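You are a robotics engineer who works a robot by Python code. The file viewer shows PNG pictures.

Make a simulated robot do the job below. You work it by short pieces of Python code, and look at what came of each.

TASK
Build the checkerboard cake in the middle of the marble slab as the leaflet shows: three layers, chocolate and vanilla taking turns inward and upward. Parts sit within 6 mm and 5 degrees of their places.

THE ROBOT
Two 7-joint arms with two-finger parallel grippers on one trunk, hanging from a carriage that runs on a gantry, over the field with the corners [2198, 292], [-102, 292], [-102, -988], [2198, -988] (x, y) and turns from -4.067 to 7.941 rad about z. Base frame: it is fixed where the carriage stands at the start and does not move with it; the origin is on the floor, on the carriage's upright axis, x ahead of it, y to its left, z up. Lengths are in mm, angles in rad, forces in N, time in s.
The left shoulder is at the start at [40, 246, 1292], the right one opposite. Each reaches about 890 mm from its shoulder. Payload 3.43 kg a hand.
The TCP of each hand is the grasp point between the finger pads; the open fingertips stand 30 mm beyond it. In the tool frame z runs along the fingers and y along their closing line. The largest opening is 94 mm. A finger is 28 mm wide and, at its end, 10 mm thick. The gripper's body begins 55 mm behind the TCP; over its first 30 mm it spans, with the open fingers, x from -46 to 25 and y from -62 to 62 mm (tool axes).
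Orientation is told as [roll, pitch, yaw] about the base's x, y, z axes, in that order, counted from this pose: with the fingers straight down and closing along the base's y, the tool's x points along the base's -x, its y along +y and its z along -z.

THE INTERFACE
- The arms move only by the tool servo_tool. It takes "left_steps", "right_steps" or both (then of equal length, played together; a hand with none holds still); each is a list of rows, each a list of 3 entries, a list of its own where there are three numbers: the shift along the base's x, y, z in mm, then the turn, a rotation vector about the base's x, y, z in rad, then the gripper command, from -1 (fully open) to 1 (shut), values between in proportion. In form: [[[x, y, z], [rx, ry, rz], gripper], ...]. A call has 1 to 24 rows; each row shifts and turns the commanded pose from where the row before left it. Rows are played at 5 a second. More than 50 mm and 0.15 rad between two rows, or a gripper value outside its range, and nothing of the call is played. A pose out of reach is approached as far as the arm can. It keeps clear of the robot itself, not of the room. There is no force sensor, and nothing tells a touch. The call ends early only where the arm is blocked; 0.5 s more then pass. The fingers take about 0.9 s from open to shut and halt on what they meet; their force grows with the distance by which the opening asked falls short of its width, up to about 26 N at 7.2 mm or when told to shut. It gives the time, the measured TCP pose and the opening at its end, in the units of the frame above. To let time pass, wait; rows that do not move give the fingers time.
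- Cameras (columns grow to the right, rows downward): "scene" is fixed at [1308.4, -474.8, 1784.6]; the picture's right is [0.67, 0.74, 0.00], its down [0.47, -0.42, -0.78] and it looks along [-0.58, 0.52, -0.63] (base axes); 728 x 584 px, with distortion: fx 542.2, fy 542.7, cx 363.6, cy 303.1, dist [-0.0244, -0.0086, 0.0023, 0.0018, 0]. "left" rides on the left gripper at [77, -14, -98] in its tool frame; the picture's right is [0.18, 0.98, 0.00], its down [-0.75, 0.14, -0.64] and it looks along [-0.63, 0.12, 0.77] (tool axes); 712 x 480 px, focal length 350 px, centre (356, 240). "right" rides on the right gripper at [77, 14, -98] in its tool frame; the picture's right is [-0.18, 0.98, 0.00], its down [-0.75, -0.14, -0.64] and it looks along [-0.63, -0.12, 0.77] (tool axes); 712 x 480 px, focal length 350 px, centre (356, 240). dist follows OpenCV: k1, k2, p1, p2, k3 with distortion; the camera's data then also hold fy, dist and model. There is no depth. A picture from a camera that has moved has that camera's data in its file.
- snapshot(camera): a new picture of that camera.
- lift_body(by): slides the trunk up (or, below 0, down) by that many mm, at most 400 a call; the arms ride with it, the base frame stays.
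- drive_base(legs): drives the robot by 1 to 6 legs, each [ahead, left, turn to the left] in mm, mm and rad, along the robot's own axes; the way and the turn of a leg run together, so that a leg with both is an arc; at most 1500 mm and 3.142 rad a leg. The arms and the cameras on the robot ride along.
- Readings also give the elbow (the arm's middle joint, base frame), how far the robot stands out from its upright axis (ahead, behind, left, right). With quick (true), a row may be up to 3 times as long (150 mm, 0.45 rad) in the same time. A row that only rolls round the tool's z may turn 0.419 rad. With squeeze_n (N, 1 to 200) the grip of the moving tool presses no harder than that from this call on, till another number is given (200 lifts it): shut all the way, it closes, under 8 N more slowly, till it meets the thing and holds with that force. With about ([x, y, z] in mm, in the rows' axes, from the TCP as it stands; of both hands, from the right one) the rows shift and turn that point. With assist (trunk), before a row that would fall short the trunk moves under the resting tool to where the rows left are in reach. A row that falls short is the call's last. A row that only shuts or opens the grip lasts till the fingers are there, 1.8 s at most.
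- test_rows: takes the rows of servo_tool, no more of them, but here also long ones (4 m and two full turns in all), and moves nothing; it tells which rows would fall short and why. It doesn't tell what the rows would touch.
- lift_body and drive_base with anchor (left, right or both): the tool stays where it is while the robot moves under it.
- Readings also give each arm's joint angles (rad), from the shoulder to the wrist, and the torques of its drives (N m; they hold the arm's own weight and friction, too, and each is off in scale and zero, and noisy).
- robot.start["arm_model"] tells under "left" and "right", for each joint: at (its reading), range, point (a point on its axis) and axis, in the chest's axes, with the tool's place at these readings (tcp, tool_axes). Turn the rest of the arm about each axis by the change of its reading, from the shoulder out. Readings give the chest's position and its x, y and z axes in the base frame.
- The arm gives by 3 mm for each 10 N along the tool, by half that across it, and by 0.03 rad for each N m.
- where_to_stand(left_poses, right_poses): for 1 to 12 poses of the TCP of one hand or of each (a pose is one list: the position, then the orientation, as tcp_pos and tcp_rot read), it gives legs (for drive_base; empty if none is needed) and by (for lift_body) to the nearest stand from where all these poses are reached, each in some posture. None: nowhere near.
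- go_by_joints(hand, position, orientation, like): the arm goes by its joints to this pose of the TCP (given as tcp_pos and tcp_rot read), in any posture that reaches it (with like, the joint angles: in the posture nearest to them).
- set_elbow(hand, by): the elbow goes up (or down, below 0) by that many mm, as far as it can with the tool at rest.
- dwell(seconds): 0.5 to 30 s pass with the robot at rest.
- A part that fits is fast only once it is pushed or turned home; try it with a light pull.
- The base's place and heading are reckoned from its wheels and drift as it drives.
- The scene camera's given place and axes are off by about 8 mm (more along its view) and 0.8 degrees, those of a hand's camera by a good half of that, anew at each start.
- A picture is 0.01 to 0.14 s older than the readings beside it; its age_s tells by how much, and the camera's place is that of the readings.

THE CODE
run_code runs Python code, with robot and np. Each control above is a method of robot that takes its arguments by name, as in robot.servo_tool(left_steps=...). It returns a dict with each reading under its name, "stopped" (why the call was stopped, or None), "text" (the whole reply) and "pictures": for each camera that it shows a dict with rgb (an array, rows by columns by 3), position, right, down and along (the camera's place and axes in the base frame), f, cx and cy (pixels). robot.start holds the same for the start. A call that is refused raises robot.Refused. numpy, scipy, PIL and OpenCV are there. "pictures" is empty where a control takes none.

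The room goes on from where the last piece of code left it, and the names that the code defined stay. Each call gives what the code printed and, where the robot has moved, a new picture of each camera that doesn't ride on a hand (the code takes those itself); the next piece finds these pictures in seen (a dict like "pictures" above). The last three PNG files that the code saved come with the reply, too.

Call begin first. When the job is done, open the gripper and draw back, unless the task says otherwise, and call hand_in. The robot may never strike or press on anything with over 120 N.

Request:
begin()

```text
The code runs in /workdir/runs/start0.
time_s: 0.0
left_tcp_pos: [307.7, 436.8, 1155.4]
left_tcp_rot: [0.0, 0.0, 0.0]
left_gripper_width: 94.2
left_joint angles: [0.206, 1.983, -0.003, 2.276, -1.461, 0.443, 2.257]
left_joint torques: [7.18, 13.59, 7.28, -3.57, 0.09, 0.05, 0.0]
left_elbow: [44.8, 556.5, 1435.3]
right_tcp_pos: [540.4, -373.9, 1298.0]
right_tcp_rot: [0.0, 0.001, 0.0]
right_gripper_width: 94.2
right_joint angles: [2.403, -0.147, 2.197, 1.258, 1.461, 0.911, -2.463]
right_joint torques: [18.73, -3.35, -3.89, -9.43, 0.16, -0.02, -0.52]
right_elbow: [282.0, -221.2, 1533.6]
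trunk travel left (down, up): [-525.0, 256.0]
robot x, y, heading: [2.7, 2.3, 0.002]
stands out: [595.0, 94.0, 640.0, 477.0]
chest position: [1.2, -0.4, 1291.8]
chest axes: [[1.0, 0.0, 0.0], [0.0, 1.0, 0.0], [0.0, 0.0, 1.0]]
at 0 s; pictures: scene
```

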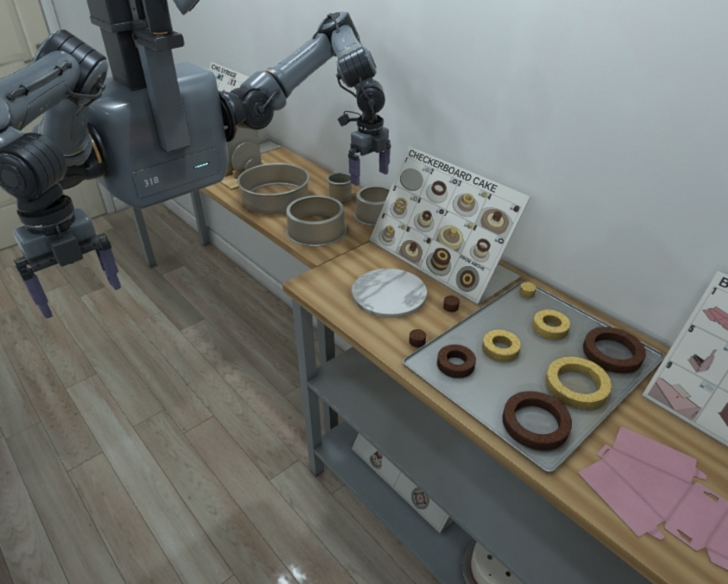

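```python
import numpy as np, cv2
from PIL import Image
print(robot.start.keys())
print(robot.start['arm_model'])
def save(p,name,scale=1,crop=None):
    im=Image.fromarray(p['rgb'])
    if crop: im=im.crop(crop)
    if scale!=1: im=im.resize((int(im.width*scale),int(im.height*scale)),Image.LANCZOS)
    im.save(name)
s=robot.snapshot(camera='scene'); print(s['text'])
sp=s['pictures']['scene']
print({k:v for k,v in sp.items() if k!='rgb'})
save(sp,'a.png',4,(350,130,560,330))
l=robot.snapshot(camera='left')['pictures']['left']; save(l,'l.png')
r=robot.snapshot(camera='right')['pictures']['right']; save(r,'r.png')
print({k:v for k,v in l.items() if k!='rgb'})
```

```text
dict_keys(['stopped', 'text', 'time_s', 'left_tcp_pos', 'left_tcp_rot', 'left_gripper_width', 'left_joint angles', 'left_joint torques', 'left_elbow', 'right_tcp_pos', 'right_tcp_rot', 'right_gripper_width', 'right_joint angles', 'right_joint torques', 'right_elbow', 'trunk travel left (down, up)', 'robot x, y, heading', 'stands out', 'chest position', 'chest axes', 'pictures', 'arm_model'])
{'left': {'at': [0.20612, 1.982, -0.00349, 2.27539, -1.45997, 0.44296, 2.25654], 'range': [[-1.15192, 2.96706], [-0.40143, 2.56563], [-2.56563, 2.56563], [0.03491, 2.51327], [-1.46608, 1.46608], [-2.00713, 2.00713], [-3.00197, 3.00197]], 'point': [[40.0, 173.2, 0.0], [40.0, 246.2, 0.0], [31.7, 339.3, 39.8], [42.9, 556.8, 138.9], [287.0, 410.9, 124.0], [308.2, 436.8, 53.4], [308.2, 436.8, -1.6]], 'axis': [[0.0, -1.0, 0.0], [0.9788, 0.0, 0.2047], [0.0818, -0.9167, -0.3912], [0.1843, 0.3997, -0.898], [-0.5721, -0.6993, -0.4286], [-0.7739, 0.6333, -0.0001], [-0.0001, 0.0, 1.0]], 'slides': [False, False, False, False, False, False, False], 'tcp': [308.3, 436.8, -136.6], 'tool_axes': [[-1.0, 0.0, -0.0001], [0.0, 1.0, 0.0],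 [0.0001, 0.0, -1.0]]}, 'right': {'at': [2.40314, -0.14696, 2.19667, 1.25926, 1.46014, 0.91106, -2.46196], 'range': [[-1.15192, 2.96706], [-0.40143, 2.56563], [-2.56563, 2.56563], [0.03491, 2.51327], [-1.46608, 1.46608], [-2.00713, 2.00713], [-3.00197, 3.00197]], 'point': [[40.0, -173.2, 0.0], [40.0, -246.2, 0.0], [107.7, -231.3, 74.4], [281.7, -221.6, 238.3], [492.6, -412.8, 243.9], [540.6, -374.0, 196.0], [540.6, -374.0, 141.0]], 'axis': [[0.0, -1.0, 0.0], [0.7395, 0.0, -0.6732], [0.6659, 0.1465, 0.7315], [0.5415, 0.5795, -0.609], [0.4765, 0.3852, 0.7903], [-0.6285, 0.7778, -0.0001], [0.0003, 0.0001, -1.0]], 'slides': [False, False, False, False, False, False, False], 'tcp': [540.7, -374.0, 6.0], 'tool_axes': [[-1.0, 0.0, -0.0003], [0.0, 1.0, 0.0001], [0.0003, 0.0001, -1.0]]}}
taken
{'position': array([1308.4, -474.8, 1784.6]), 'right': array([0.667, 0.745, 0.   ]), 'down': array([ 0.4692, -0.4201, -0.7767]), 'along': array([-0.5787,  0.5181, -0.6298]), 'f': 542.2, 'cx': 363.6, 'cy': 303.1, 'fy': 542.7, 'dist': array([-0.0244, -0.0086,  0.0023,  0.0018,  0.    ]), 'model': 'radial', 'age_s': 0.05}
{'position': array([ 230.7,  422.8, 1252.3]), 'right': array([-1.831e-01,  9.831e-01,  3.000e-04]), 'down': array([0.7536, 0.1402, 0.6422]), 'along': array([ 0.6313,  0.1179, -0.7665]), 'f': 349.9, 'cx': 356.0, 'cy': 240.0, 'age_s': 0.021}
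at 0 s; pictures: a.png, l.png, r.png
```

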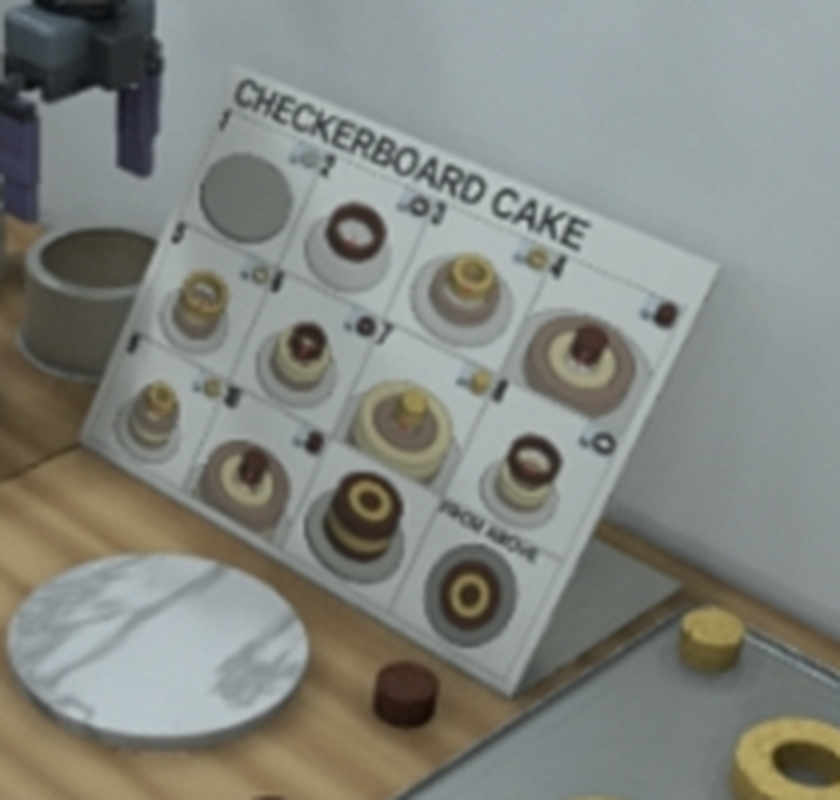

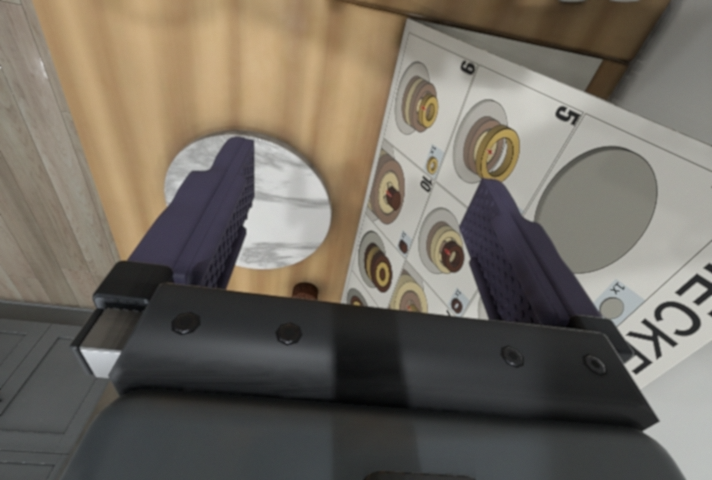

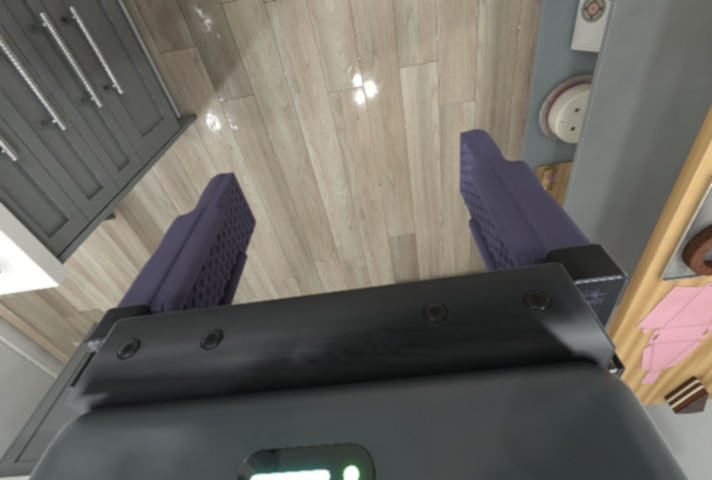

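```python
def ray(p,u,v):
    if 'dist' in p and p.get('dist') is not None:
        K=np.array([[p['f'],0,p['cx']],[0,p.get('fy',p['f']),p['cy']],[0,0,1]])
        x,y=cv2.undistortPoints(np.array([[[u,v]]],float),K,np.array(p['dist']))[0,0]
    else:
        x=(u-p['cx'])/p['f']; y=(v-p['cy'])/p['f']
    d=np.array(p['along'])+x*np.array(p['right'])+y*np.array(p['down'])
    return np.array(p['position'],float), d/np.linalg.norm(d)
def onz(p,u,v,z):
    o,d=ray(p,u,v); return o+d*(z-o[2])/d[2]
def tri(obs):
    A=np.zeros((3,3));b=np.zeros(3)
    rs=[ray(*o) for o in obs]
    for o,d in rs:
        M=np.eye(3)-np.outer(d,d);A+=M;b+=M@o
    X=np.linalg.solve(A,b)
    return X,[float(np.linalg.norm(np.cross(X-o,d))) for o,d in rs]
np.set_printoptions(precision=1,suppress=True)
print(tri([(sp,389,291),(l,247,200)]))
print(tri([(sp,451,299),(l,306,290)]))
print(tri([(sp,370,240),(l,407,18)]))
save(sp,'a.png',3,(330,250,700,490))
```

```text
(array([493.1, 339.3, 891.9]), [5.6223062910700925, 5.622306291070214])
(array([635.3, 426.2, 900.6]), [6.129617918854477, 6.129617918854485])
(array([270.9, 477.6, 890.5]), [2.0552170863236863, 2.055217086323834])
at 0 s; pictures: a.png
```

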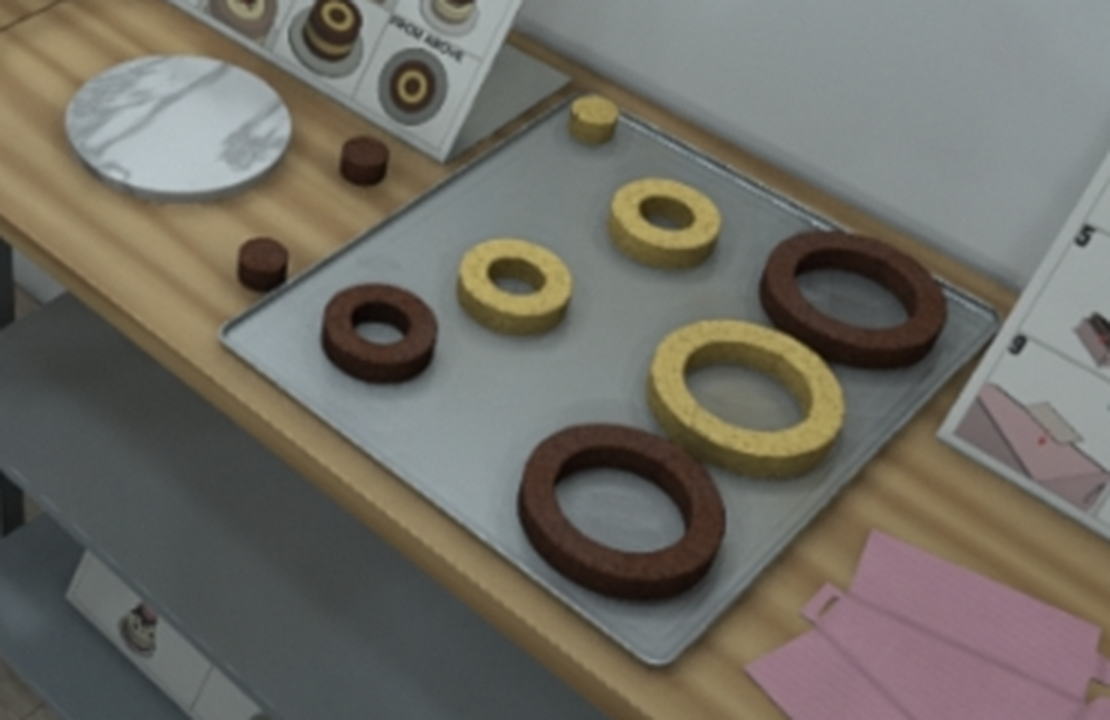

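```python
def c3(u,v): return (330+u/3,250+v/3)
pts={'slab':(178,122,893),'slabL':(66,122,893),'slabR':(291,126,893),'cP1':(364,153,905),'cP2':(263,255,905),'vP':(593,112,905),'cM':(379,320,905),'vM1':(515,274,905),'vM2':(665,210,905),'cL1':(621,497,905),'vL':(747,385,905),'cL2':(853,286,905),
'cL1a':(520,497,905),'cL1b':(724,505,905),'cMa':(322,322,905),'cMb':(437,322,905),'cPa':(341,155,905),'cPb':(388,155,905),
'tray1':(220,337,890),'tray2':(660,665,890),'tray3':(1002,320,890),'tray4':(590,92,890),'leafR':(443,160,882),'leaf2':(938,438,882)}
for k,(u,v,z) in pts.items(): print(k,onz(sp,*c3(u,v),z))
print('corner',onz(sp,284,286,882),onz(sp,600,540,882), onz(sp,510,264,882))
print('leaflet top',tri([(sp,409,147),(l,712,148)]))
```

```text
slab [495.8 345.5 893. ]
slabL [428.9 270.8 893. ]
slabR [567.2 416.7 893. ]
cP1 [645.1 423.8 905. ]
cP2 [677.2 264.5 905. ]
vP [742.6 620.7 905. ]
cM [787.4 277.3 905. ]
vM1 [825.4 396.9 905. ]
vM2 [860.9 552.8 905. ]
cL1 [1010.5  269.7  905. ]
vL [1012.3  427.4  905. ]
cL2 [1011.5  584.5  905. ]
cL1a [964.2 218.1 905. ]
cL1b [1061.6  316.2  905. ]
cMa [759.8 243.2 905. ]
cMb [818.4 308.8 905. ]
cPa [633.7 406.9 905. ]
cPb [660.7 437.1 905. ]
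tray1 [709.1 184.8 890. ]
tray2 [1100.   186.4  890. ]
tray3 [1104.5  654.4  890. ]
tray4 [713.3 662.9 890. ]
leafR [680.6 491.7 882. ]
leaf2 [1126.8  508.6  882. ]
corner [277.  154.3 882. ] [1233.6  139.4  882. ] [628. 705. 882.]
leaflet top (array([ 273.8,  605.9, 1129.5]), [27.42046462031288, 27.420464620313005])
at 0 s; pictures: none, as the robot has not moved
```

```python
from scipy.spatial.transform import Rotation as Rot
from scipy.optimize import least_squares
AM=robot.start['arm_model']
def fk(hand,q):
    m=AM[hand]; R=np.eye(3); t=np.zeros(3); pts=[]
    for i in range(7):
        a=np.array(m['axis'][i]); a=a/np.linalg.norm(a); p=np.array(m['point'][i])
        pts.append(R@p+t)
        Ri=Rot.from_rotvec(a*(q[i]-m['at'][i])).as_matrix()
        t=R@(p-Ri@p)+t; R=R@Ri
    return R@np.array(m['tcp'])+t, R@np.array(m['tool_axes']).T, pts
R0=np.diag([-1.,1,-1])
def rpy2R(rpy): return Rot.from_euler('xyz',rpy).as_matrix()@R0
def ik(hand,p,R,q0,w=0.0):
    rg=np.array(AM[hand]['range']); mid=rg.mean(1); half=(rg[:,1]-rg[:,0])/2
    def f(q):
        pp,RR,_=fk(hand,q)
        return np.r_[pp-p,200*Rot.from_matrix(RR@R.T).as_rotvec(),0.5*((q-mid)/half)**3]
    s=least_squares(f,np.clip(q0,rg[:,0]+1e-3,rg[:,1]-1e-3),bounds=(rg[:,0],rg[:,1]))
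    return s.x,np.linalg.norm(s.fun[:6]),np.min(np.minimum(s.x-rg[:,0],rg[:,1]-s.x))
np.set_printoptions(precision=2,suppress=True)
W={'slab':(496,345,915),'slabH':(496,345,1080),'cP1':(645,424,915),'cP2':(677,264,915),'vP':(743,621,915),'cM':(787,277,915),'vM2':(861,553,915),'cL1':(1010,270,915),'cL2':(1011,585,915)}
Rz=lambda a:Rot.from_euler('z',a).as_matrix()
for base in [(540,-20,1292),(540,20,1242)]:
  print(base)
  for k,p in W.items():
    pc=Rz(-np.pi/2)@(np.array(p)-np.array(base))
    q,e,m=ik('right',pc,R0,np.array([0.5,1.0,0,1.5,0,0.5,-1.5]))
    print(k,q,round(e,2),round(m,2),fk('right',q)[2][3])
print(robot.where_to_stand(right_poses=[list(p)+[0,0,np.pi/2] for p in W.values()])['text'])
```

```text
(540, -20, 1292)
slab [ 1.77 -0.08 -2.14  1.77 -0.96  0.08 -2.89] 0.0 0.11 [ 372.37 -193.15   50.25]
slabH [ 2.2  -0.01 -2.02  1.93 -0.93  0.44 -2.78] 0.0 0.23 [ 321.76 -215.7   188.39]
cP1 [ 2.01  0.06 -2.57  1.86 -0.58  0.18 -3.  ] 13.03 0.0 [ 358.   -250.77  121.1 ]
cP2 [-1.15  2.57  0.72  2.45 -0.78 -0.21 -3.  ] 50.47 0.0 [ 319.45 -413.51   98.63]
vP [ 1.86  0.16 -2.57  1.36 -0.66  0.28 -3.  ] 105.54 0.0 [ 370.65 -282.88   71.67]
cM [-1.15  2.57  0.59  2.43 -0.9  -0.31 -3.  ] 35.0 0.0 [ 318.88 -416.11   95.76]
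vM2 [ 1.23  0.28 -2.57  0.03  1.47  2.01 -1.95] 84.78 0.0 [ 343.11 -323.64 -133.92]
cL1 [-1.15  2.57 -0.7   1.53  0.94  0.79 -3.  ] 159.97 0.0 [ 299.41 -447.61   89.2 ]
cL2 [ 1.25  0.53 -2.57  0.03  1.47  1.88 -2.22] 99.33 0.0 [ 317.48 -402.86 -119.46]
(540, 20, 1242)
slab [ 1.89 -0.07 -2.06  1.95 -0.99  0.12 -2.74] 0.0 0.26 [ 363.75 -196.03   92.07]
slabH [ 2.31  0.04 -1.91  2.04 -0.95  0.53 -2.67] 0.0 0.33 [ 297.51 -228.95  221.82]
cP1 [-1.15  2.57  0.93  2.22 -0.91 -0.03 -3.  ] 61.53 0.0 [ 319.7  -409.75  104.07]
cP2 [-1.15  2.57  0.84  2.51 -0.89 -0.11 -2.97] 30.85 0.0 [ 319.71 -411.16  101.79]
vP [ 2.02  0.19 -2.57  1.56 -0.7   0.29 -3.  ] 90.95 0.0 [ 354.44 -293.08  121.42]
cM [-1.03  2.57  0.59  2.51 -0.9  -0.16 -3.  ] 27.25 0.0 [ 305.   -416.1   129.32]
vM2 [-0.98  2.57  0.49  1.93 -0.75  0.01 -3.  ] 123.16 0.0 [ 298.59 -418.33  138.98]
cL1 [-1.15  2.57 -0.87  1.51  1.23  0.86 -3.  ] 168.18 0.0 [ 295.98 -450.79   91.81]
cL2 [ 1.3   0.53 -2.57  0.03  1.47  1.97 -2.21] 65.85 0.0 [ 321.8  -404.26 -106.85]
legs: [[525.0, 288.6, 0.0], [0.0, 0.0, 1.047]]
by: 200.0
at 0 s; pictures: scene
```

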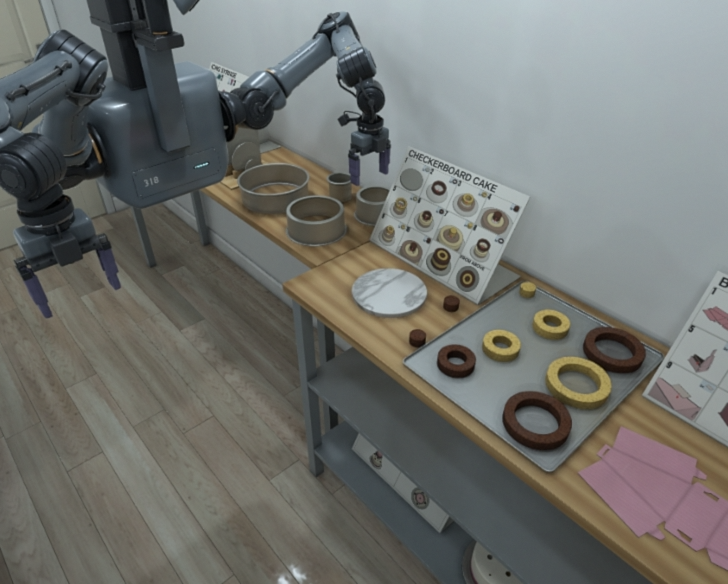

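```python
rng=np.random.default_rng(0)
def ikm(hand,p,R,n=12):
    rg=np.array(AM[hand]['range']); out=[]
    for i in range(n):
        q,e,m=ik(hand,p,R,rng.uniform(rg[:,0],rg[:,1]))
        if e<1 and not any(np.abs(q-o[0]).max()<0.2 for o in out): out.append((q,e,m))
    return sorted(out,key=lambda o:-o[2])
import time
t0=time.time()
base=(540,20,1292)
for k in ['slab','cP2','vP','cL1','cL2']:
    p=W[k]
    pc=Rz(-np.pi/2)@(np.array(p)-np.array(base))
    print(k,pc)
    for q,e,m in ikm('right',pc,R0,10):
        print('   ',q,round(m,2),fk('right',q)[2][3])
print(time.time()-t0)
```

```text
slab [ 325.   44. -377.]
    [ 1.75 -0.08 -2.1   1.88 -1.    0.01 -2.8 ] 0.21 [ 372.95 -191.4    44.16]
cP2 [ 244. -137. -377.]
vP [ 601. -203. -377.]
    [ 1.56  0.36 -1.98  1.09 -1.2   0.18  2.33] 0.27 [ 366.86 -339.79  -14.57]
    [ 0.59  0.   -0.19  1.3   0.35 -1.89 -0.17] 0.12 [ 252.95 -240.88 -265.4 ]
    [ 1.78 -0.4   2.48  1.21  0.83  0.45 -2.47] 0.0 [ 357.5  -131.34   42.6 ]
cL1 [ 250. -470. -377.]
    [ 0.06  1.84 -0.71  2.22 -0.88 -0.14  2.06] 0.29 [  59.58 -578.15   72.39]
    [ 2.97  1.2   2.57  2.23 -0.75 -0.11  2.1 ] 0.0 [  84.31 -568.35  100.32]
cL2 [ 565. -471. -377.]
    [ 1.56  0.82 -1.98  1.03 -1.2   0.2   1.83] 0.27 [ 292.92 -473.33  -15.92]
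11.356950759887695
at 0 s; pictures: none, as the robot has not moved
```

```python
def rotm(a,th):
    K=np.array([[0,-a[2],a[1]],[a[2],0,-a[0]],[-a[1],a[0],0]])
    return np.eye(3)+np.sin(th)[:,None,None]*K+(1-np.cos(th))[:,None,None]*(K@K)
def fkv(hand,Q):
    m=AM[hand]; n=len(Q); R=np.tile(np.eye(3),(n,1,1)); t=np.zeros((n,3)); pts=[];axs=[]
    for i in range(7):
        a=np.array(m['axis'][i]); a=a/np.linalg.norm(a); p=np.array(m['point'][i])
        pts.append(R@p+t); axs.append(R@a)
        Ri=rotm(a,Q[:,i]-m['at'][i])
        t=np.einsum('nij,nj->ni',R,p-Ri@p)+t; R=R@Ri
    return R@np.array(m['tcp'])+t, R@np.array(m['tool_axes']).T, pts,axs
hand='right'
rg=np.array(AM[hand]['range'])
Q=rng.uniform(rg[:,0],rg[:,1],(600000,7)); Q[:,6]=0
P,RR,pts,axs=fkv(hand,Q)
# solve q5,q6 so that the tool is vertical
a5=axs[4]; a6=axs[5]; dn=np.array([0,0,-1.])
n6=np.cross(a5,dn); n6/=np.linalg.norm(n6,axis=1)[:,None]
res=[]
for sg in (1,-1):
    Q2=Q.copy(); t6=sg*n6
    Q2[:,4]+=np.arctan2((np.cross(a6,t6)*a5).sum(1),(a6*t6).sum(1)); Q2[:,4]=(Q2[:,4]+np.pi)%(2*np.pi)-np.pi
    _,R2,_,ax2=fkv(hand,Q2); z=R2[:,:,2]
    Q2[:,5]+=np.arctan2((np.cross(z,dn)*ax2[5]).sum(1),z@dn); Q2[:,5]=(Q2[:,5]+np.pi)%(2*np.pi)-np.pi
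    P2,R2,pt2,_=fkv(hand,Q2)
    mg=np.minimum(Q2-rg[:,0],rg[:,1]-Q2)[:,:6].min(1)
    ok=(mg>0)&(R2[:,2,2]<-0.999)
    res.append((Q2[ok],P2[ok],R2[ok],mg[ok],pt2[3][ok]))
QQ,PP,RRR,MG,EL=[np.concatenate(x) for x in zip(*res)]
print(len(QQ))
for z in (-200,-300,-380,-460):
    print('z',z,' cols y=',list(range(100,-600,-100)))
    for x in range(700,150,-100):
        row=''
        for y in range(100,-600,-100):
            s=np.where(np.abs(PP-[x,y,z]).max(1)<30)[0]
            s=s[EL[s,2]>-120]
            if len(s):
                b=s[MG[s].argmax()]; yaw=np.arctan2(-RRR[b,1,0],-RRR[b,0,0])
                row+=' %4.2f(%5.1f)'%(MG[b],yaw)
            else: row+='     --     '
        print(x,row)
```

```text
281516
z -200  cols y= [100, 0, -100, -200, -300, -400, -500]
700      --      0.10(  1.0) 0.22(  0.6) 0.21(  1.0) 0.17(  0.4) 0.27( -0.3) 0.25( -0.5)
600  0.01(  2.8) 0.29(  2.7) 0.31(  2.7) 0.26(  2.6) 0.23(  2.3) 0.29( -2.6) 0.28( -2.9)
500  0.22(  3.0) 0.39(  3.1) 0.38(  2.9) 0.35(  2.8) 0.26(  2.5) 0.27(  2.3) 0.38( -3.1)
400  0.31( -2.9) 0.47( -2.8) 0.40( -3.0) 0.31(  3.0) 0.31(  2.7) 0.37(  2.3) 0.37(  2.1)
300  0.28( -2.6) 0.39( -2.6) 0.21( -2.8) 0.10( -3.0) 0.10(  2.7) 0.22(  2.4) 0.41(  2.0)
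200  0.29( -2.3) 0.21( -2.4)     --          --          --          --      0.21(  2.4)
z -300  cols y= [100, 0, -100, -200, -300, -400, -500]
700      --          --      0.22(  0.5) 0.31(  0.4) 0.32(  0.2) 0.33( -0.1) 0.16( -1.1)
600  0.05(  2.5) 0.30(  2.7) 0.35(  2.7) 0.27(  2.5) 0.32(  2.3) 0.33( -2.6) 0.30( -2.8)
500  0.26(  3.1) 0.42(  3.0) 0.39(  2.9) 0.35(  2.8) 0.34(  2.5) 0.29(  2.3) 0.38( -3.1)
400  0.19( -3.0) 0.44( -2.9) 0.38(  3.1) 0.33(  3.0) 0.27(  2.6) 0.38(  2.5) 0.47(  2.1)
300  0.27( -2.7) 0.39( -2.7) 0.29( -2.9) 0.16( -3.1) 0.15(  2.9) 0.27(  2.3) 0.49(  2.0)
200  0.16( -2.3) 0.24( -2.4) 0.02( -2.5)     --          --      0.06(  2.2) 0.30(  1.9)
z -380  cols y= [100, 0, -100, -200, -300, -400, -500]
700      --      0.07(  0.1) 0.25(  0.8) 0.35(  0.9) 0.28( -0.9) 0.15( -0.1) 0.09( -0.3)
600  0.03(  1.5) 0.31(  2.6) 0.37(  2.7) 0.40(  2.4) 0.39(  2.3) 0.35(  2.1) 0.38(  1.7)
500  0.25(  3.0) 0.34(  3.0) 0.43(  2.9) 0.42(  2.7) 0.37(  2.4) 0.39(  2.2) 0.39( -2.8)
400  0.26( -3.1) 0.40( -3.1) 0.38(  3.1) 0.39(  2.8) 0.39(  2.5) 0.36(  2.3) 0.46(  2.1)
300  0.23( -2.8) 0.41( -2.7) 0.36( -3.0) 0.30(  2.9) 0.30(  2.5) 0.37(  2.2) 0.56(  2.0)
200  0.21( -2.6) 0.30( -2.6) 0.19( -2.6) 0.06( -3.1) 0.08(  2.6) 0.21(  2.1) 0.38(  1.8)
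z -460  cols y= [100, 0, -100, -200, -300, -400, -500]
700      --          --      0.01(  0.0) 0.06( -0.1)     --      0.05( -0.3)     --     
600  0.00(  1.3) 0.23(  2.7) 0.41(  2.3) 0.41(  2.3) 0.40(  2.1) 0.47(  2.0) 0.39( -2.5)
500  0.19(  2.7) 0.41(  2.7) 0.43(  2.7) 0.43(  2.5) 0.41(  2.2) 0.47(  2.1) 0.52(  1.8)
400  0.25(  3.0) 0.45(  3.0) 0.43(  3.0) 0.43(  2.7) 0.46(  2.5) 0.51(  2.1) 0.49(  1.9)
300  0.27( -2.9) 0.40( -2.9) 0.37(  3.1) 0.43(  2.7) 0.47(  2.5) 0.56(  2.1) 0.59(  1.9)
200  0.13( -2.7) 0.34( -2.6) 0.35( -2.9) 0.21(  2.9) 0.25(  2.3) 0.39(  2.0) 0.56(  1.7)
at 0 s; pictures: none, as the robot has not moved
```

```python
q,e,m=ik('right',np.array([400,-300,-100.]),rpy2R([0,0,np.pi/2]),np.array([1.0,1.0,-1.2,2.0,-1.2,0.3,1.0]))
print(q,e,m,fk('right',q)[2][3])
rr=robot.servo_tool(left_steps=[[[0,-10,25],[0,0,0],-1]]*4); print(rr['text'])
rr=robot.go_by_joints(hand='right',position=[400,-300,1192],orientation=[0,0,np.pi/2],like=[float(x) for x in q]); print(rr['text'])
```

```text
[ 2.59  0.89 -2.31  2.12 -1.37  0.56  1.06] 0.0014596235656770017 0.09546831063482464 [ 178.92 -494.03  187.34]
time_s: 1.3
left_tcp_pos: [308.7, 396.5, 1255.8]
left_tcp_rot: [0.002, 0.0, 0.0]
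left_gripper_width: 94.2
left_joint angles: [0.223, 2.37, 0.101, 2.255, -1.25, 0.81, 2.34]
left_joint torques: [6.63, 9.91, 5.73, -5.85, -0.01, 0.12, 0.05]
left_elbow: [14.3, 479.9, 1539.5]
right_tcp_pos: [540.4, -373.9, 1298.0]
right_tcp_rot: [0.0, 0.001, 0.0]
right_gripper_width: 94.2
right_joint angles: [2.403, -0.147, 2.197, 1.258, 1.461, 0.911, -2.463]
right_joint torques: [18.84, -3.22, -3.69, -9.71, 0.18, 0.0, -0.51]
right_elbow: [282.0, -221.2, 1533.6]
left joints allow a turn about the tool's z of: [5.411, -0.698]
trunk travel left (down, up): [-525.0, 256.0]
robot x, y, heading: [2.7, 2.3, 0.002]
stands out: [595.0, 94.0, 563.0, 477.0]
chest position: [1.2, -0.4, 1291.7]
chest axes: [[1.0, 0.0, 0.0], [0.0, 1.0, 0.0], [0.0, 0.0, 1.0]]
Traceback (most recent call last):
  File "code7", line 5, in <module>
    rr=robot.go_by_joints(hand='right',position=[400,-300,1192],orientation=[0,0,np.pi/2],like=[float(x) for x in q]); print(rr['text'])
Refused: it found no way there; nothing moved
at 1 s; pictures: scene
```

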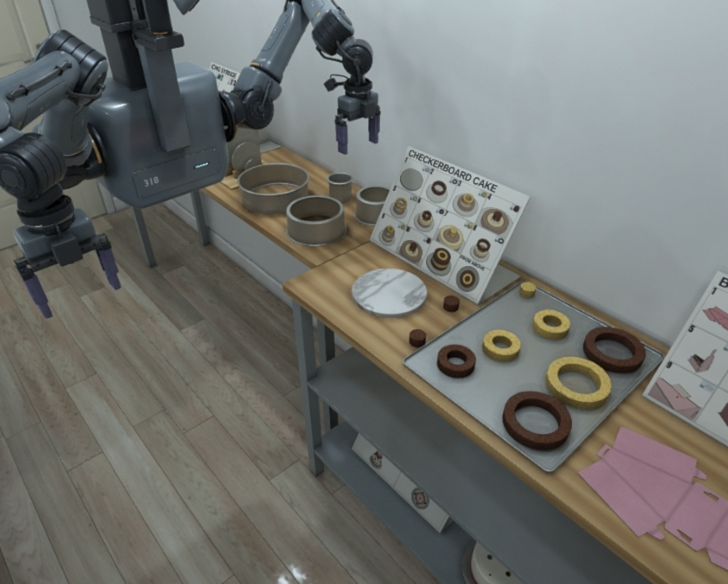

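```python
done=False
for pos in [(450,-400,1150),(550,-400,1200),(400,-500,1150),(550,-300,1100),(600,-400,1298)]:
  for yaw in (np.pi/2,0.3,2.5):
    for q0 in ([1.6,0.6,-1.9,1.6,-1.2,0.3,1.0],[0.2,1.9,-0.5,2.0,-1.0,0.3,1.0]):
        q,e,m=ik('right',np.array(pos)-[0,0,1292.],rpy2R([0,0,yaw]),np.array(q0))
        if e>1: continue
        try:
            rr=robot.go_by_joints(hand='right',position=list(pos),orientation=[0,0,yaw],like=[float(x) for x in q]); print(pos,yaw,q); print(rr['text']); done=True
        except robot.Refused as ex: print(pos,yaw,q,ex)
        if done: break
    if done: break
  if done: break
```

```text
(450, -400, 1150) 1.5707963267948966 [ 2.48  0.99 -2.42  1.85 -1.41  0.42  0.69] it found no way there; nothing moved
(450, -400, 1150) 1.5707963267948966 [-0.46  2.34  0.36  1.89 -1.1   0.56  0.78] it found no way there; nothing moved
(450, -400, 1150) 0.3 [ 2.48  0.99 -2.41  1.85 -1.42  0.42  1.96] it found no way there; nothing moved
(450, -400, 1150) 0.3 [-0.47  2.33  0.37  1.89 -1.12  0.56  2.05] it found no way there; nothing moved
(450, -400, 1150) 2.5 [ 2.48  0.99 -2.42  1.85 -1.41  0.43 -0.24] it found no way there; nothing moved
(450, -400, 1150) 2.5 [-0.46  2.34  0.36  1.89 -1.1   0.56 -0.15] it found no way there; nothing moved
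(550, -400, 1200) 1.5707963267948966 [ 2.38  0.64 -2.51  1.36 -1.35  0.68  0.5 ] it found no way there; nothing moved
(550, -400, 1200) 1.5707963267948966 [-0.69  2.57  0.48  1.41 -1.19  0.77  0.58] it found no way there; nothing moved
(550, -400, 1200) 0.3 [ 2.38  0.64 -2.5   1.36 -1.35  0.68  1.77] it found no way there; nothing moved
(550, -400, 1200) 0.3 [-0.69  2.57  0.48  1.41 -1.19  0.77  1.85] it found no way there; nothing moved
(550, -400, 1200) 2.5 [ 2.38  0.64 -2.51  1.36 -1.35  0.68 -0.43] it found no way there; nothing moved
(550, -400, 1200) 2.5 [-0.69  2.57  0.48  1.41 -1.19  0.77 -0.35] it found no way there; nothing moved
(400, -500, 1150) 1.5707963267948966 [-0.2   2.27 -0.01  1.89 -1.09  0.57  0.52]
time_s: 12.1
left_tcp_pos: [308.6, 396.5, 1255.8]
left_tcp_rot: [0.0, 0.0, 0.0]
left_gripper_width: 94.2
left_joint angles: [0.225, 2.377, 0.094, 2.255, -1.239, 0.812, 2.342]
left_joint torques: [6.63, 9.74, 5.57, -6.02, 0.09, 0.05, 0.02]
left_elbow: [15.2, 477.1, 1539.2]
right_tcp_pos: [401.0, -499.9, 1151.2]
right_tcp_rot: [-0.002, -0.001, 1.569]
right_gripper_width: 94.2
right_joint angles: [-0.195, 2.258, -0.003, 1.885, -1.103, 0.562, 0.524]
right_joint torques: [11.5, 7.5, 5.73, -7.08, 0.11, -0.18, -0.51]
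right_elbow: [113.1, -509.3, 1498.1]
trunk travel left (down, up): [-525.0, 256.0]
robot x, y, heading: [2.7, 2.3, 0.002]
stands out: [462.0, 94.0, 561.0, 604.0]
chest position: [1.1, -0.4, 1292.2]
chest axes: [[1.0, 0.0, -0.0001], [0.0, 1.0, 0.0], [0.0001, 0.0, 1.0]]
at 12 s; pictures: scene
```

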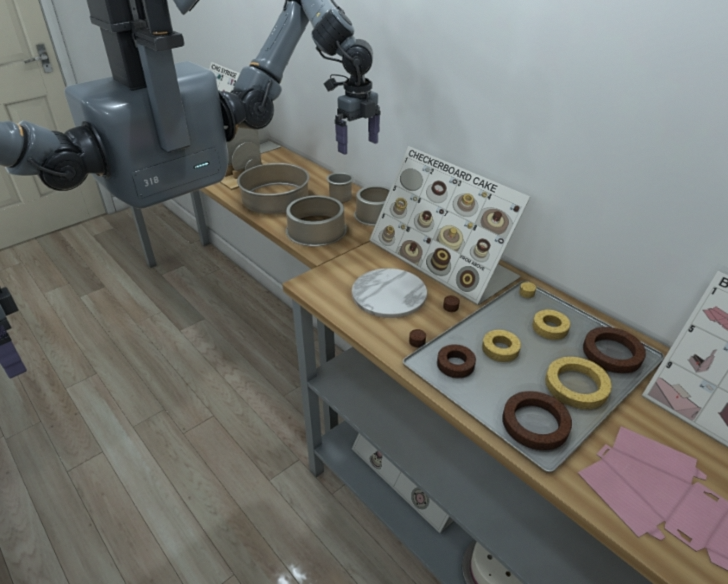

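```python
rr=robot.drive_base(legs=[[0,-150,0],[0,0,np.pi/2],[0,-540,0],[150,0,0]]); print(rr['text'])
r=robot.snapshot(camera='right')['pictures']['right']; save(r,'r.png')
l=robot.snapshot(camera='left')['pictures']['left']; save(l,'l.png')
```

```text
time_s: 21.2
left_tcp_pos: [136.9, 307.6, 1255.9]
left_tcp_rot: [0.0, 0.0, 1.57]
left_gripper_width: 94.2
left_joint angles: [0.225, 2.377, 0.094, 2.255, -1.239, 0.812, 2.342]
left_joint torques: [6.71, 9.77, 5.51, -6.06, 0.12, -0.01, 0.02]
left_elbow: [54.5, 12.3, 1540.4]
right_tcp_pos: [1033.3, 398.8, 1149.9]
right_tcp_rot: [-0.002, -0.002, 3.139]
right_gripper_width: 94.2
right_joint angles: [-0.195, 2.258, -0.005, 1.883, -1.103, 0.56, 0.522]
right_joint torques: [11.38, 7.51, 6.07, -7.12, 0.15, -0.16, -0.53]
right_elbow: [1042.5, 112.9, 1498.7]
trunk travel left (down, up): [-525.0, 256.0]
robot x, y, heading: [534.7, 1.3, 1.569]
stands out: [462.0, 94.0, 561.0, 605.0]
chest position: [535.0, -0.8, 1291.3]
chest axes: [[-0.0007, 1.0, 0.0002], [-1.0, -0.0007, 0.0001], [0.0001, -0.0002, 1.0]]
at 21 s; pictures: scene, r.png, l.png
```

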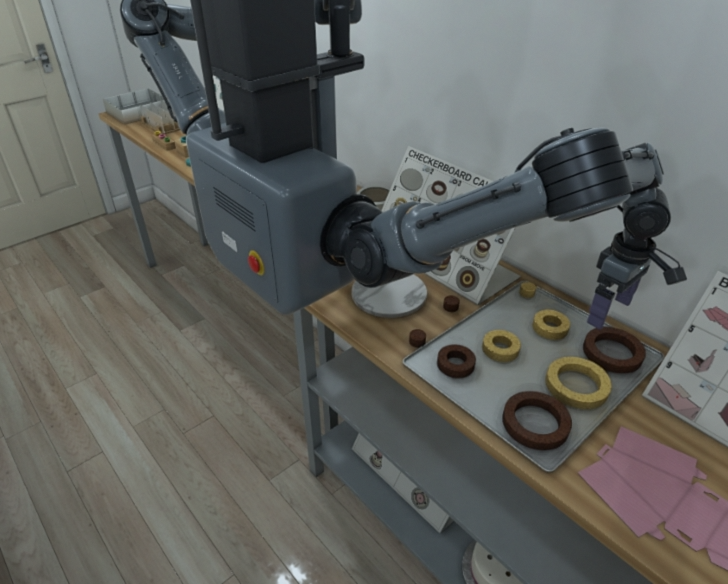

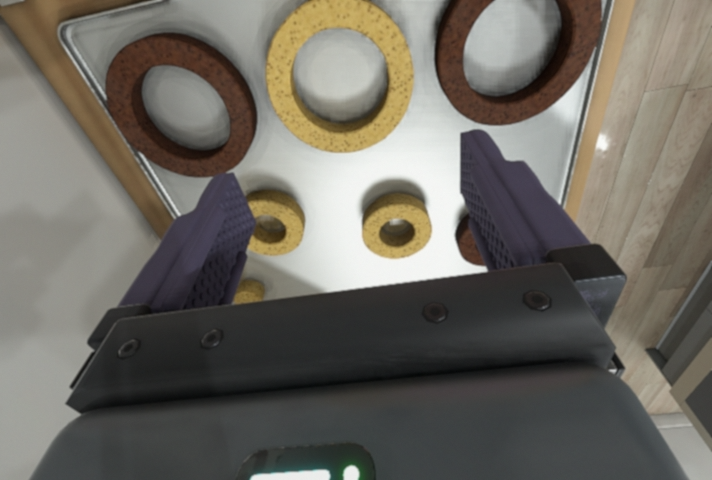

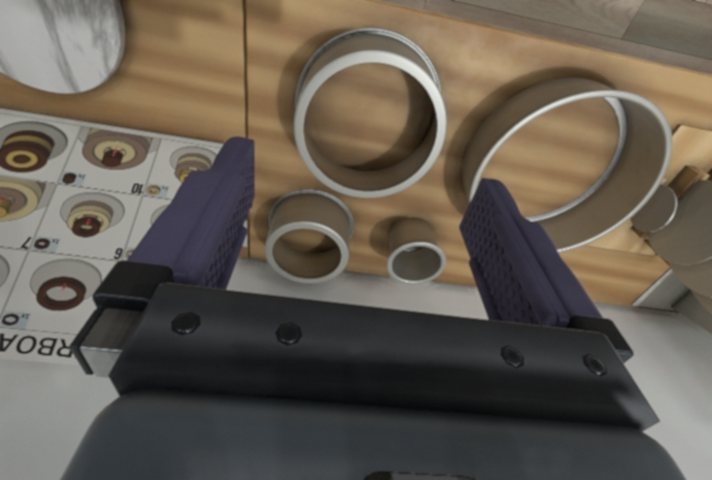

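```python
ST=dict(rr); GR={'left':-1.0,'right':-1.0}
def upd(r):
    global ST
    for k,v in r.items():
        if k!='pictures': ST[k]=v
    return r
def pose(h): return np.array(ST[h+'_tcp_pos'],float), rpy2R(ST[h+'_tcp_rot'])
def rows_to(h,p,R=None,step=30,rstep=0.12,g=None,frm=None):
    p0,Ra=frm if frm is not None else pose(h)
    if R is None: R=Ra
    d=np.array(p,float)-p0; rv=Rot.from_matrix(R@Ra.T).as_rotvec()
    n=int(max(1,np.ceil(np.linalg.norm(d)/step),np.ceil(np.linalg.norm(rv)/rstep)))
    g=GR[h] if g is None else g
    return [[[float(x) for x in d/n],[float(x) for x in rv/n],float(g)] for i in range(n)]
def play(h,rows,**kw):
    for i in range(0,len(rows),24):
        r=upd(robot.servo_tool(**{h+'_steps':rows[i:i+24]},**kw))
        GR[h]=rows[min(i+23,len(rows)-1)][2]
        if r['stopped']:
            print('STOPPED',r['stopped']); print(r['text']); raise RuntimeError('stopped')
    return r
def show(h):
    print(h,np.array(ST[h+'_tcp_pos']),np.round(ST[h+'_tcp_rot'],3).tolist(),'w',ST[h+'_gripper_width'],'q',np.array(ST[h+'_joint angles']),'t',ST['time_s'])
def mv(h,p,R=None,step=30,rstep=0.12,quiet=False,**kw):
    r=play(h,rows_to(h,p,R,step,rstep),**kw)
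    if not quiet: show(h)
    return r
def test(h,p,R=None):
    t=robot.test_rows(**{h+'_steps':rows_to(h,p,R,50,0.15)[:24]}); print(t['text']); return t
def snap(h,name=None,scale=1,crop=None):
    s=robot.snapshot(camera=h); p=dict(s['pictures'][h])
    if h!='scene': p['tcp'],p['R']=pose(h); p['hand']=h
    if name: save(p,name,scale,crop)
    return p
Rx=lambda a:Rot.from_euler('x',a).as_matrix()
Ry=lambda a:Rot.from_euler('y',a).as_matrix()
Y=lambda a:rpy2R([0,0,a])
Rl=Rx(0.45)@Y(np.pi/2)
test('left',(460,370,1170),Rl)
```

```text
left hand would fall short: row 4, 5, 6, 7 (row 4: joint 4, 7 at its end (1 is at the shoulder); short by 42.0 mm and 0.052 rad; another posture of the arm reaches the last pose; with assist the robot looks for a place from which the rows are in reach)
at 21 s; pictures: scene
```

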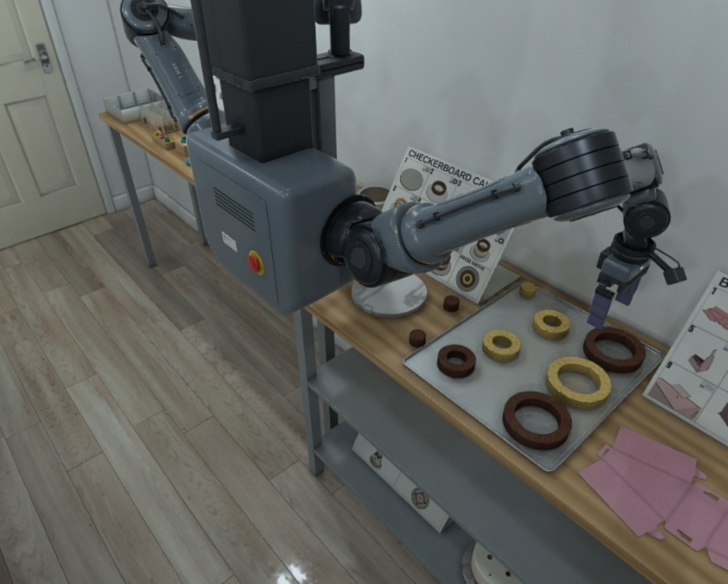

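```python
def proj(p,X):
    X=np.atleast_2d(X)-p['position']; z=X@p['along']
    return np.c_[p['cx']+p['f']*(X@p['right'])/z,p['cy']+p['f']*(X@p['down'])/z]
def camat(h,tcp,R):
    s=-1 if h=='left' else 1
    return dict(position=np.array(tcp)+R@np.array([77,14*s,-98]),right=R@np.array([-0.183*s,0.983,0]),down=R@np.array([-0.7536,-0.14*s,-0.642]),along=R@np.array([-0.631,-0.118*s,0.7665]),f=350,cx=356,cy=240)
LF=np.array([[271,478,885],[680,490,885],[680,610,1130],[271,600,1130]])
for tcp,Rl in [((440,420,1200),Rx(0.6)@Ry(0.45)@Y(0)),((400,430,1200),Rx(0.6)@Ry(0.2)@Y(0.5))]:
    print(proj(camat('left',tcp,Rl),LF)); test('left',tcp,Rl)
```

```text
[[233.39 -14.29]
 [216.63 343.65]
 [417.44 439.34]
 [525.25 -22.77]]
left hand would fall short: row 6, 7, 8, 9, 10, 11 (row 6: joint 2, 5 at its end (1 is at the shoulder); short by 12.0 mm and 0.052 rad; another posture of the arm reaches the last pose; with assist the robot looks for a place from which the rows are in reach)
[[ 273.55 -159.46]
 [  95.63  226.15]
 [ 260.16  386.66]
 [ 546.82   68.55]]
left hand would fall short: row 7, 8 (row 7: joint 2, 5 at its end (1 is at the shoulder); short by 26.0 mm and 0.105 rad; another posture of the arm reaches the last pose; with assist the robot looks for a place from which the rows are in reach)
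at 21 s; pictures: scene
```

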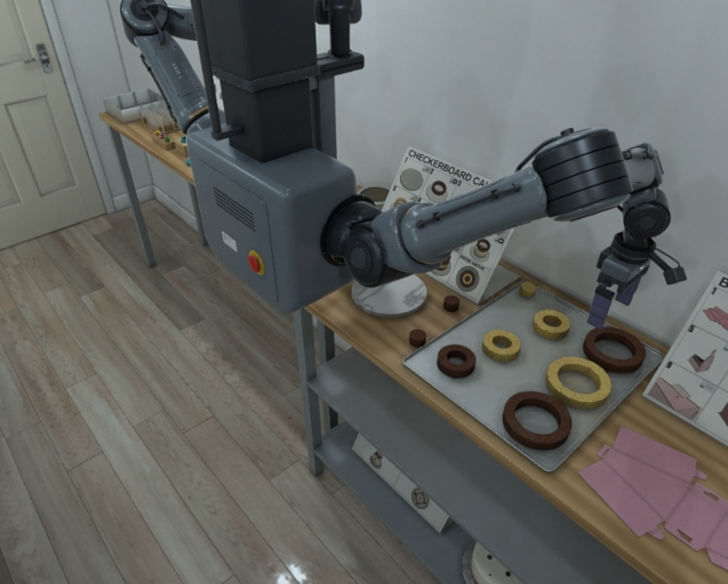

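```python
def testpath(h,wps):
    frm=pose(h); rows=[]
    for p,R in wps:
        rows+=rows_to(h,p,R,2000,3.0,frm=frm); frm=(np.array(p,float),R)
    t=robot.test_rows(**{h+'_steps':rows}); print(t['text'])
testpath('right',[((1000,400,1080),Y(np.pi)),((800,400,1080),Y(np.pi)),((496,345,1080),Y(np.pi)),((496,345,920),Y(np.pi)),((496,345,1030),Y(np.pi)),((1010,585,1030),Y(np.pi)),((1010,620,915),Y(np.pi)),((1010,270,1030),Y(np.pi)),((1010,270,915),Y(np.pi)),((677,264,1030),Y(np.pi)),((677,264,915),Y(np.pi)),((743,621,1000),Y(np.pi)),((743,621,915),Y(np.pi))])
```

```text
right hand would fall short: row 3, 4, 5, 6, 7, 8, 10, 11, 12, 13 (row 3: joint 1, 2 at its end (1 is at the shoulder); short by 169.0 mm and 0.0 rad; another posture of the arm reaches the last pose; with assist the robot looks for a place from which the rows are in reach)
at 21 s; pictures: scene
```

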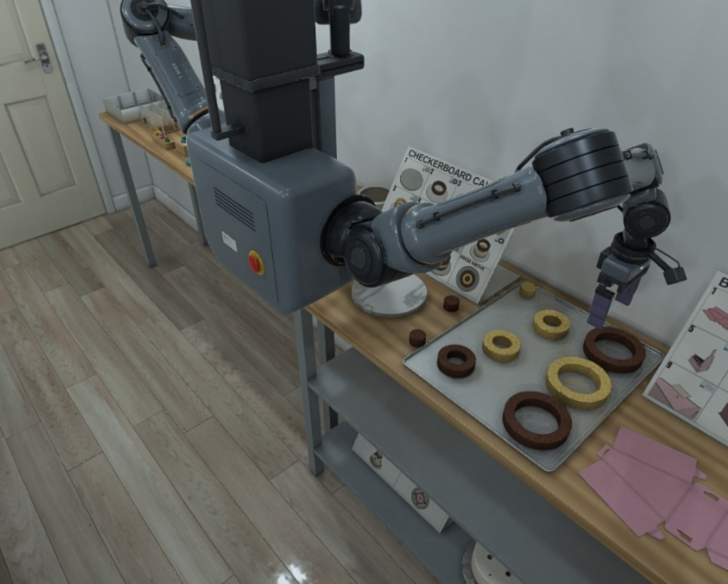

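```python
def tochest(p,R):
    A=np.array(ST['chest axes']).T
    return A.T@(np.array(p)-ST['chest position']),A.T@R
for p in [(1030,300,1100),(1000,400,1100),(900,350,1100),(800,350,1100)]:
    pc,Rc=tochest(p,Y(np.pi))
    for q0 in ([1.6,0.8,-2.0,1.9,-1.2,0.3,0.5],[0,2,-0.5,2,-1.1,0.3,0.5]):
        q,e,m=ik('right',pc,Rc,np.array(q0)); print(p,q,round(e,2),round(m,2),fk('right',q)[2][3])
```

```text
(1030, 300, 1100) [ 2.52  1.34 -2.57  2.   -1.47  0.19  0.56] 90.51 0.0 [ 115.88 -572.16   61.68]
(1030, 300, 1100) [ 0.19  2.19 -0.41  2.21 -1.05  0.38  0.55] 0.0 0.31 [  32.93 -528.96  189.24]
(1000, 400, 1100) [ 2.59  1.24 -2.57  1.92 -1.47  0.26  0.54] 0.33 0.0 [ 129.57 -560.65   94.4 ]
(1000, 400, 1100) [-0.31  2.21  0.07  1.98 -1.04  0.44  0.65] 0.0 0.35 [ 132.04 -516.64  184.94]
(900, 350, 1100) [ 2.51  1.23 -2.38  2.28 -1.47  0.27  0.94] 0.0 0.0 [ 137.44 -558.37   94.16]
(900, 350, 1100) [-0.29  2.2   0.23  2.31 -1.06  0.36  1.  ] 0.0 0.21 [ 127.26 -515.45  188.96]
(800, 350, 1100) [ 2.33  0.97 -2.18  2.37 -1.31  0.31  1.32] 0.0 0.15 [ 207.73 -510.27  133.96]
(800, 350, 1100) [-0.57  2.32  0.64  2.38 -1.06  0.35  1.34] 0.0 0.13 [ 193.24 -481.56  192.18]
at 21 s; pictures: none, as the robot has not moved
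```

```python
A=(QQ[:,1]>1.4)&(QQ[:,0]<1.9)&(QQ[:,4]<0)&(EL[:,2]>-50)
PA,MA,RA,QA=PP[A],MG[A],RRR[A],QQ[A]
for z in (-200,-280,-380,-460):
    print('z',z,'cols az(right)',list(range(0,170,20)))
    for rad in (700,620,540,460,380,300,240):
        row=''
        for az in np.radians(range(0,170,20)):
            X=[40+rad*np.cos(az),-246-rad*np.sin(az),z]
            s=np.where(np.abs(PA-X).max(1)<22)[0]
            if len(s):
                b=s[MA[s].argmax()]; yaw=np.arctan2(-RA[b,1,0],-RA[b,0,0])
                row+=' %4.2f(%5.1f)'%(MA[b],yaw)
            else: row+='     --     '
        print(rad,row)
```

```text
z -200 cols az(right) [0, 20, 40, 60, 80, 100, 120, 140, 160]
700      --          --          --      0.25(  2.0) 0.59(  1.3) 0.58(  1.0)     --      0.05( -1.8)     --     
620      --          --      0.27(  1.6) 0.43(  1.4) 0.58(  1.1) 0.47(  1.2) 0.32(  0.1) 0.03( -0.2)     --     
540      --      0.23(  2.1) 0.31(  1.9) 0.43(  1.5) 0.39(  1.1) 0.22(  1.1)     --          --          --     
460  0.11(  2.7) 0.28(  2.3) 0.36(  2.1) 0.25(  1.7) 0.27(  1.3) 0.08(  1.4)     --          --          --     
380  0.20(  2.8) 0.34(  2.5) 0.36(  2.1) 0.34(  1.7) 0.16(  1.5)     --          --          --          --     
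300  0.17(  2.9) 0.19(  2.5) 0.16(  2.3) 0.08(  1.9) 0.09(  1.5)     --          --          --          --     
240      --          --          --          --          --          --          --          --          --     
z -280 cols az(right) [0, 20, 40, 60, 80, 100, 120, 140, 160]
700      --          --          --          --      0.15(  1.6) 0.43(  1.3)     --          --          --     
620      --          --      0.12(  1.8) 0.43(  1.8) 0.66(  1.3) 0.60(  0.8) 0.32(  0.2) 0.12( -0.5)     --     
540      --      0.14(  2.2) 0.42(  1.9) 0.47(  1.5) 0.53(  1.2) 0.37(  1.4) 0.18(  1.0)     --          --     
460  0.07(  2.7) 0.31(  2.3) 0.49(  2.0) 0.54(  1.7) 0.41(  1.2) 0.18(  1.2) 0.03(  0.9)     --          --     
380  0.10(  2.9) 0.38(  2.5) 0.49(  2.1) 0.44(  1.8) 0.29(  1.5) 0.10(  1.3)     --          --          --     
300  0.14(  3.0) 0.23(  2.5) 0.25(  2.2) 0.23(  1.9) 0.16(  1.5) 0.03(  1.3)     --          --          --     
240      --      0.03(  2.6) 0.05(  2.3) 0.02(  2.0) 0.01(  1.7)     --          --          --          --     
z -380 cols az(right) [0, 20, 40, 60, 80, 100, 120, 140, 160]
700      --          --          --          --          --          --          --          --          --     
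620      --          --          --      0.07(  1.5) 0.85(  1.3) 0.47(  1.2) 0.28(  0.0) 0.08( -0.4)     --     
540      --      0.03(  2.4) 0.22(  2.0) 0.56(  1.6) 0.76(  1.3) 0.56(  1.2) 0.19(  0.8)     --          --     
460      --      0.01(  2.5) 0.40(  1.9) 0.69(  1.7) 0.59(  1.4) 0.43(  1.3) 0.10(  0.9)     --          --     
380      --      0.15(  2.5) 0.56(  2.1) 0.63(  1.7) 0.54(  1.5) 0.41(  1.4) 0.22(  1.1)     --          --     
300  0.07(  2.9) 0.23(  2.5) 0.36(  2.1) 0.38(  1.8) 0.35(  1.5) 0.27(  1.3) 0.18(  1.0)     --          --     
240  0.08(  2.9) 0.14(  2.6) 0.21(  2.2) 0.21(  1.9) 0.16(  1.5) 0.17(  1.4) 0.12(  1.0)     --          --     
z -460 cols az(right) [0, 20, 40, 60, 80, 100, 120, 140, 160]
700      --          --          --          --          --          --          --          --          --     
620      --          --          --          --      0.81(  1.2)     --          --          --          --     
540      --          --          --      0.51(  1.3) 0.92(  1.3) 0.32(  0.6) 0.16(  0.4)     --          --     
460      --          --      0.05(  2.4) 0.75(  1.6) 0.80(  1.5) 0.46(  1.4) 0.08(  0.7)     --          --     
380      --          --      0.48(  1.8) 0.73(  1.7) 0.71(  1.7) 0.47(  1.3) 0.11(  0.9)     --          --     
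300      --          --      0.53(  2.0) 0.50(  1.8) 0.49(  1.5) 0.46(  1.4) 0.06(  0.9)     --          --     
240      --          --      0.38(  2.0) 0.35(  1.9) 0.32(  1.4) 0.30(  1.4) 0.02(  1.0)     --          --
at 21 s; pictures: none, as the robot has not moved
```

```python
rr=upd(robot.drive_base(legs=[[-226,-240,0],[0,0,1.22]])); print(rr['text'])
r=snap('right','r.png')
for yw in (np.pi,-np.pi/2-0.3):
  testpath('right',[((496,345,1080),Y(yw)),((496,345,920),Y(yw)),((496,345,1030),Y(yw)),((1010,585,1030),Y(yw)),((1010,585,915),Y(yw)),((1010,320,1030),Y(yw)),((1010,320,915),Y(yw)),((677,264,1030),Y(yw)),((677,264,915),Y(yw)),((787,277,1030),Y(yw)),((743,621,1000),Y(yw)),((743,621,915),Y(yw))])
```

```text
time_s: 26.3
left_tcp_pos: [349.0, -493.6, 1256.0]
left_tcp_rot: [0.0, -0.002, 2.792]
left_gripper_width: 94.2
left_joint angles: [0.227, 2.377, 0.093, 2.255, -1.239, 0.812, 2.342]
left_joint torques: [5.85, 10.72, 5.82, -6.14, 0.06, 0.12, 0.02]
left_elbow: [594.0, -674.8, 1538.0]
right_tcp_pos: [569.4, 379.2, 1149.9]
right_tcp_rot: [0.001, -0.001, -1.923]
right_gripper_width: 94.2
right_joint angles: [-0.197, 2.258, -0.003, 1.883, -1.103, 0.562, 0.522]
right_joint torques: [11.64, 7.51, 5.56, -7.24, 0.17, -0.23, -0.52]
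right_elbow: [840.2, 289.5, 1494.1]
trunk travel left (down, up): [-525.0, 256.0]
robot x, y, heading: [773.6, -224.7, 2.789]
stands out: [462.0, 94.0, 562.0, 605.0]
chest position: [774.4, -227.0, 1292.0]
chest axes: [[-0.9398, 0.3418, 0.0], [-0.3418, -0.9398, 0.0001], [0.0001, 0.0001, 1.0]]
right hand would fall short: row 11 (row 11: joint 5 at its end (1 is at the shoulder); short by 44.0 mm and 0.0 rad; another posture of the arm reaches the last pose; with assist the robot looks for a place from which the rows are in reach)
every row is in reach
at 26 s; pictures: scene, r.png
```

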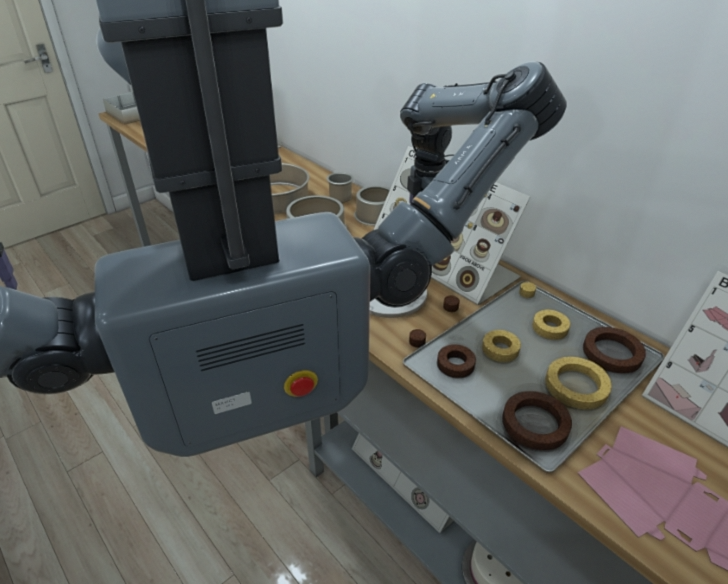

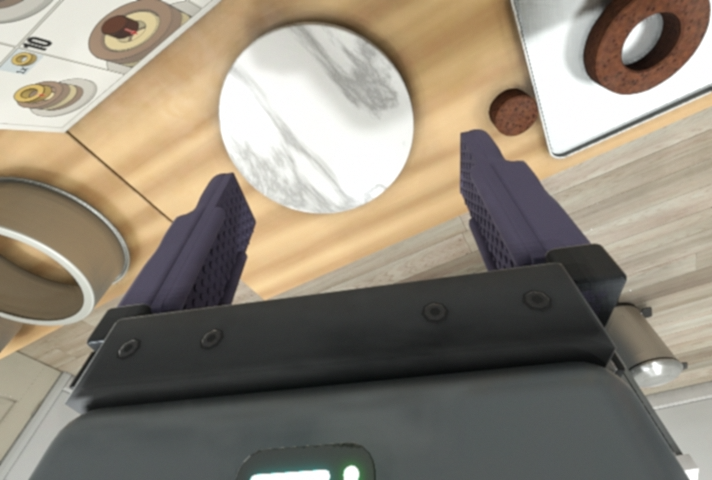

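```python
for tcp,R in [((560,400,1170),Rx(0.4)@Y(2.2)),((560,400,1150),Rx(0.35)@Y(2.4)),((500,380,1150),Rx(1.1)@Y(-np.pi/2))]:
    print(proj(camat('right',tcp,R),LF)); test('right',tcp,R)
```

```text
[[595.11 134.57]
 [245.63 -51.27]
 [130.36 245.25]
 [524.86 361.37]]
every row is in reach
[[548.75 194.23]
 [245.4  -51.48]
 [ 57.67 240.04]
 [463.99 403.31]]
every row is in reach
[[ 202.47  272.67]
 [ 546.2   214.93]
 [ 620.53 -138.08]
 [  30.59   16.97]]
right hand would fall short: row 8 (row 8: joint 2, 5 at its end (1 is at the shoulder); short by 10.0 mm and 0.157 rad; the last pose is in reach with the trunk moved by 50.0 mm; with assist the robot looks for a place from which the rows are in reach)
at 26 s; pictures: scene
```

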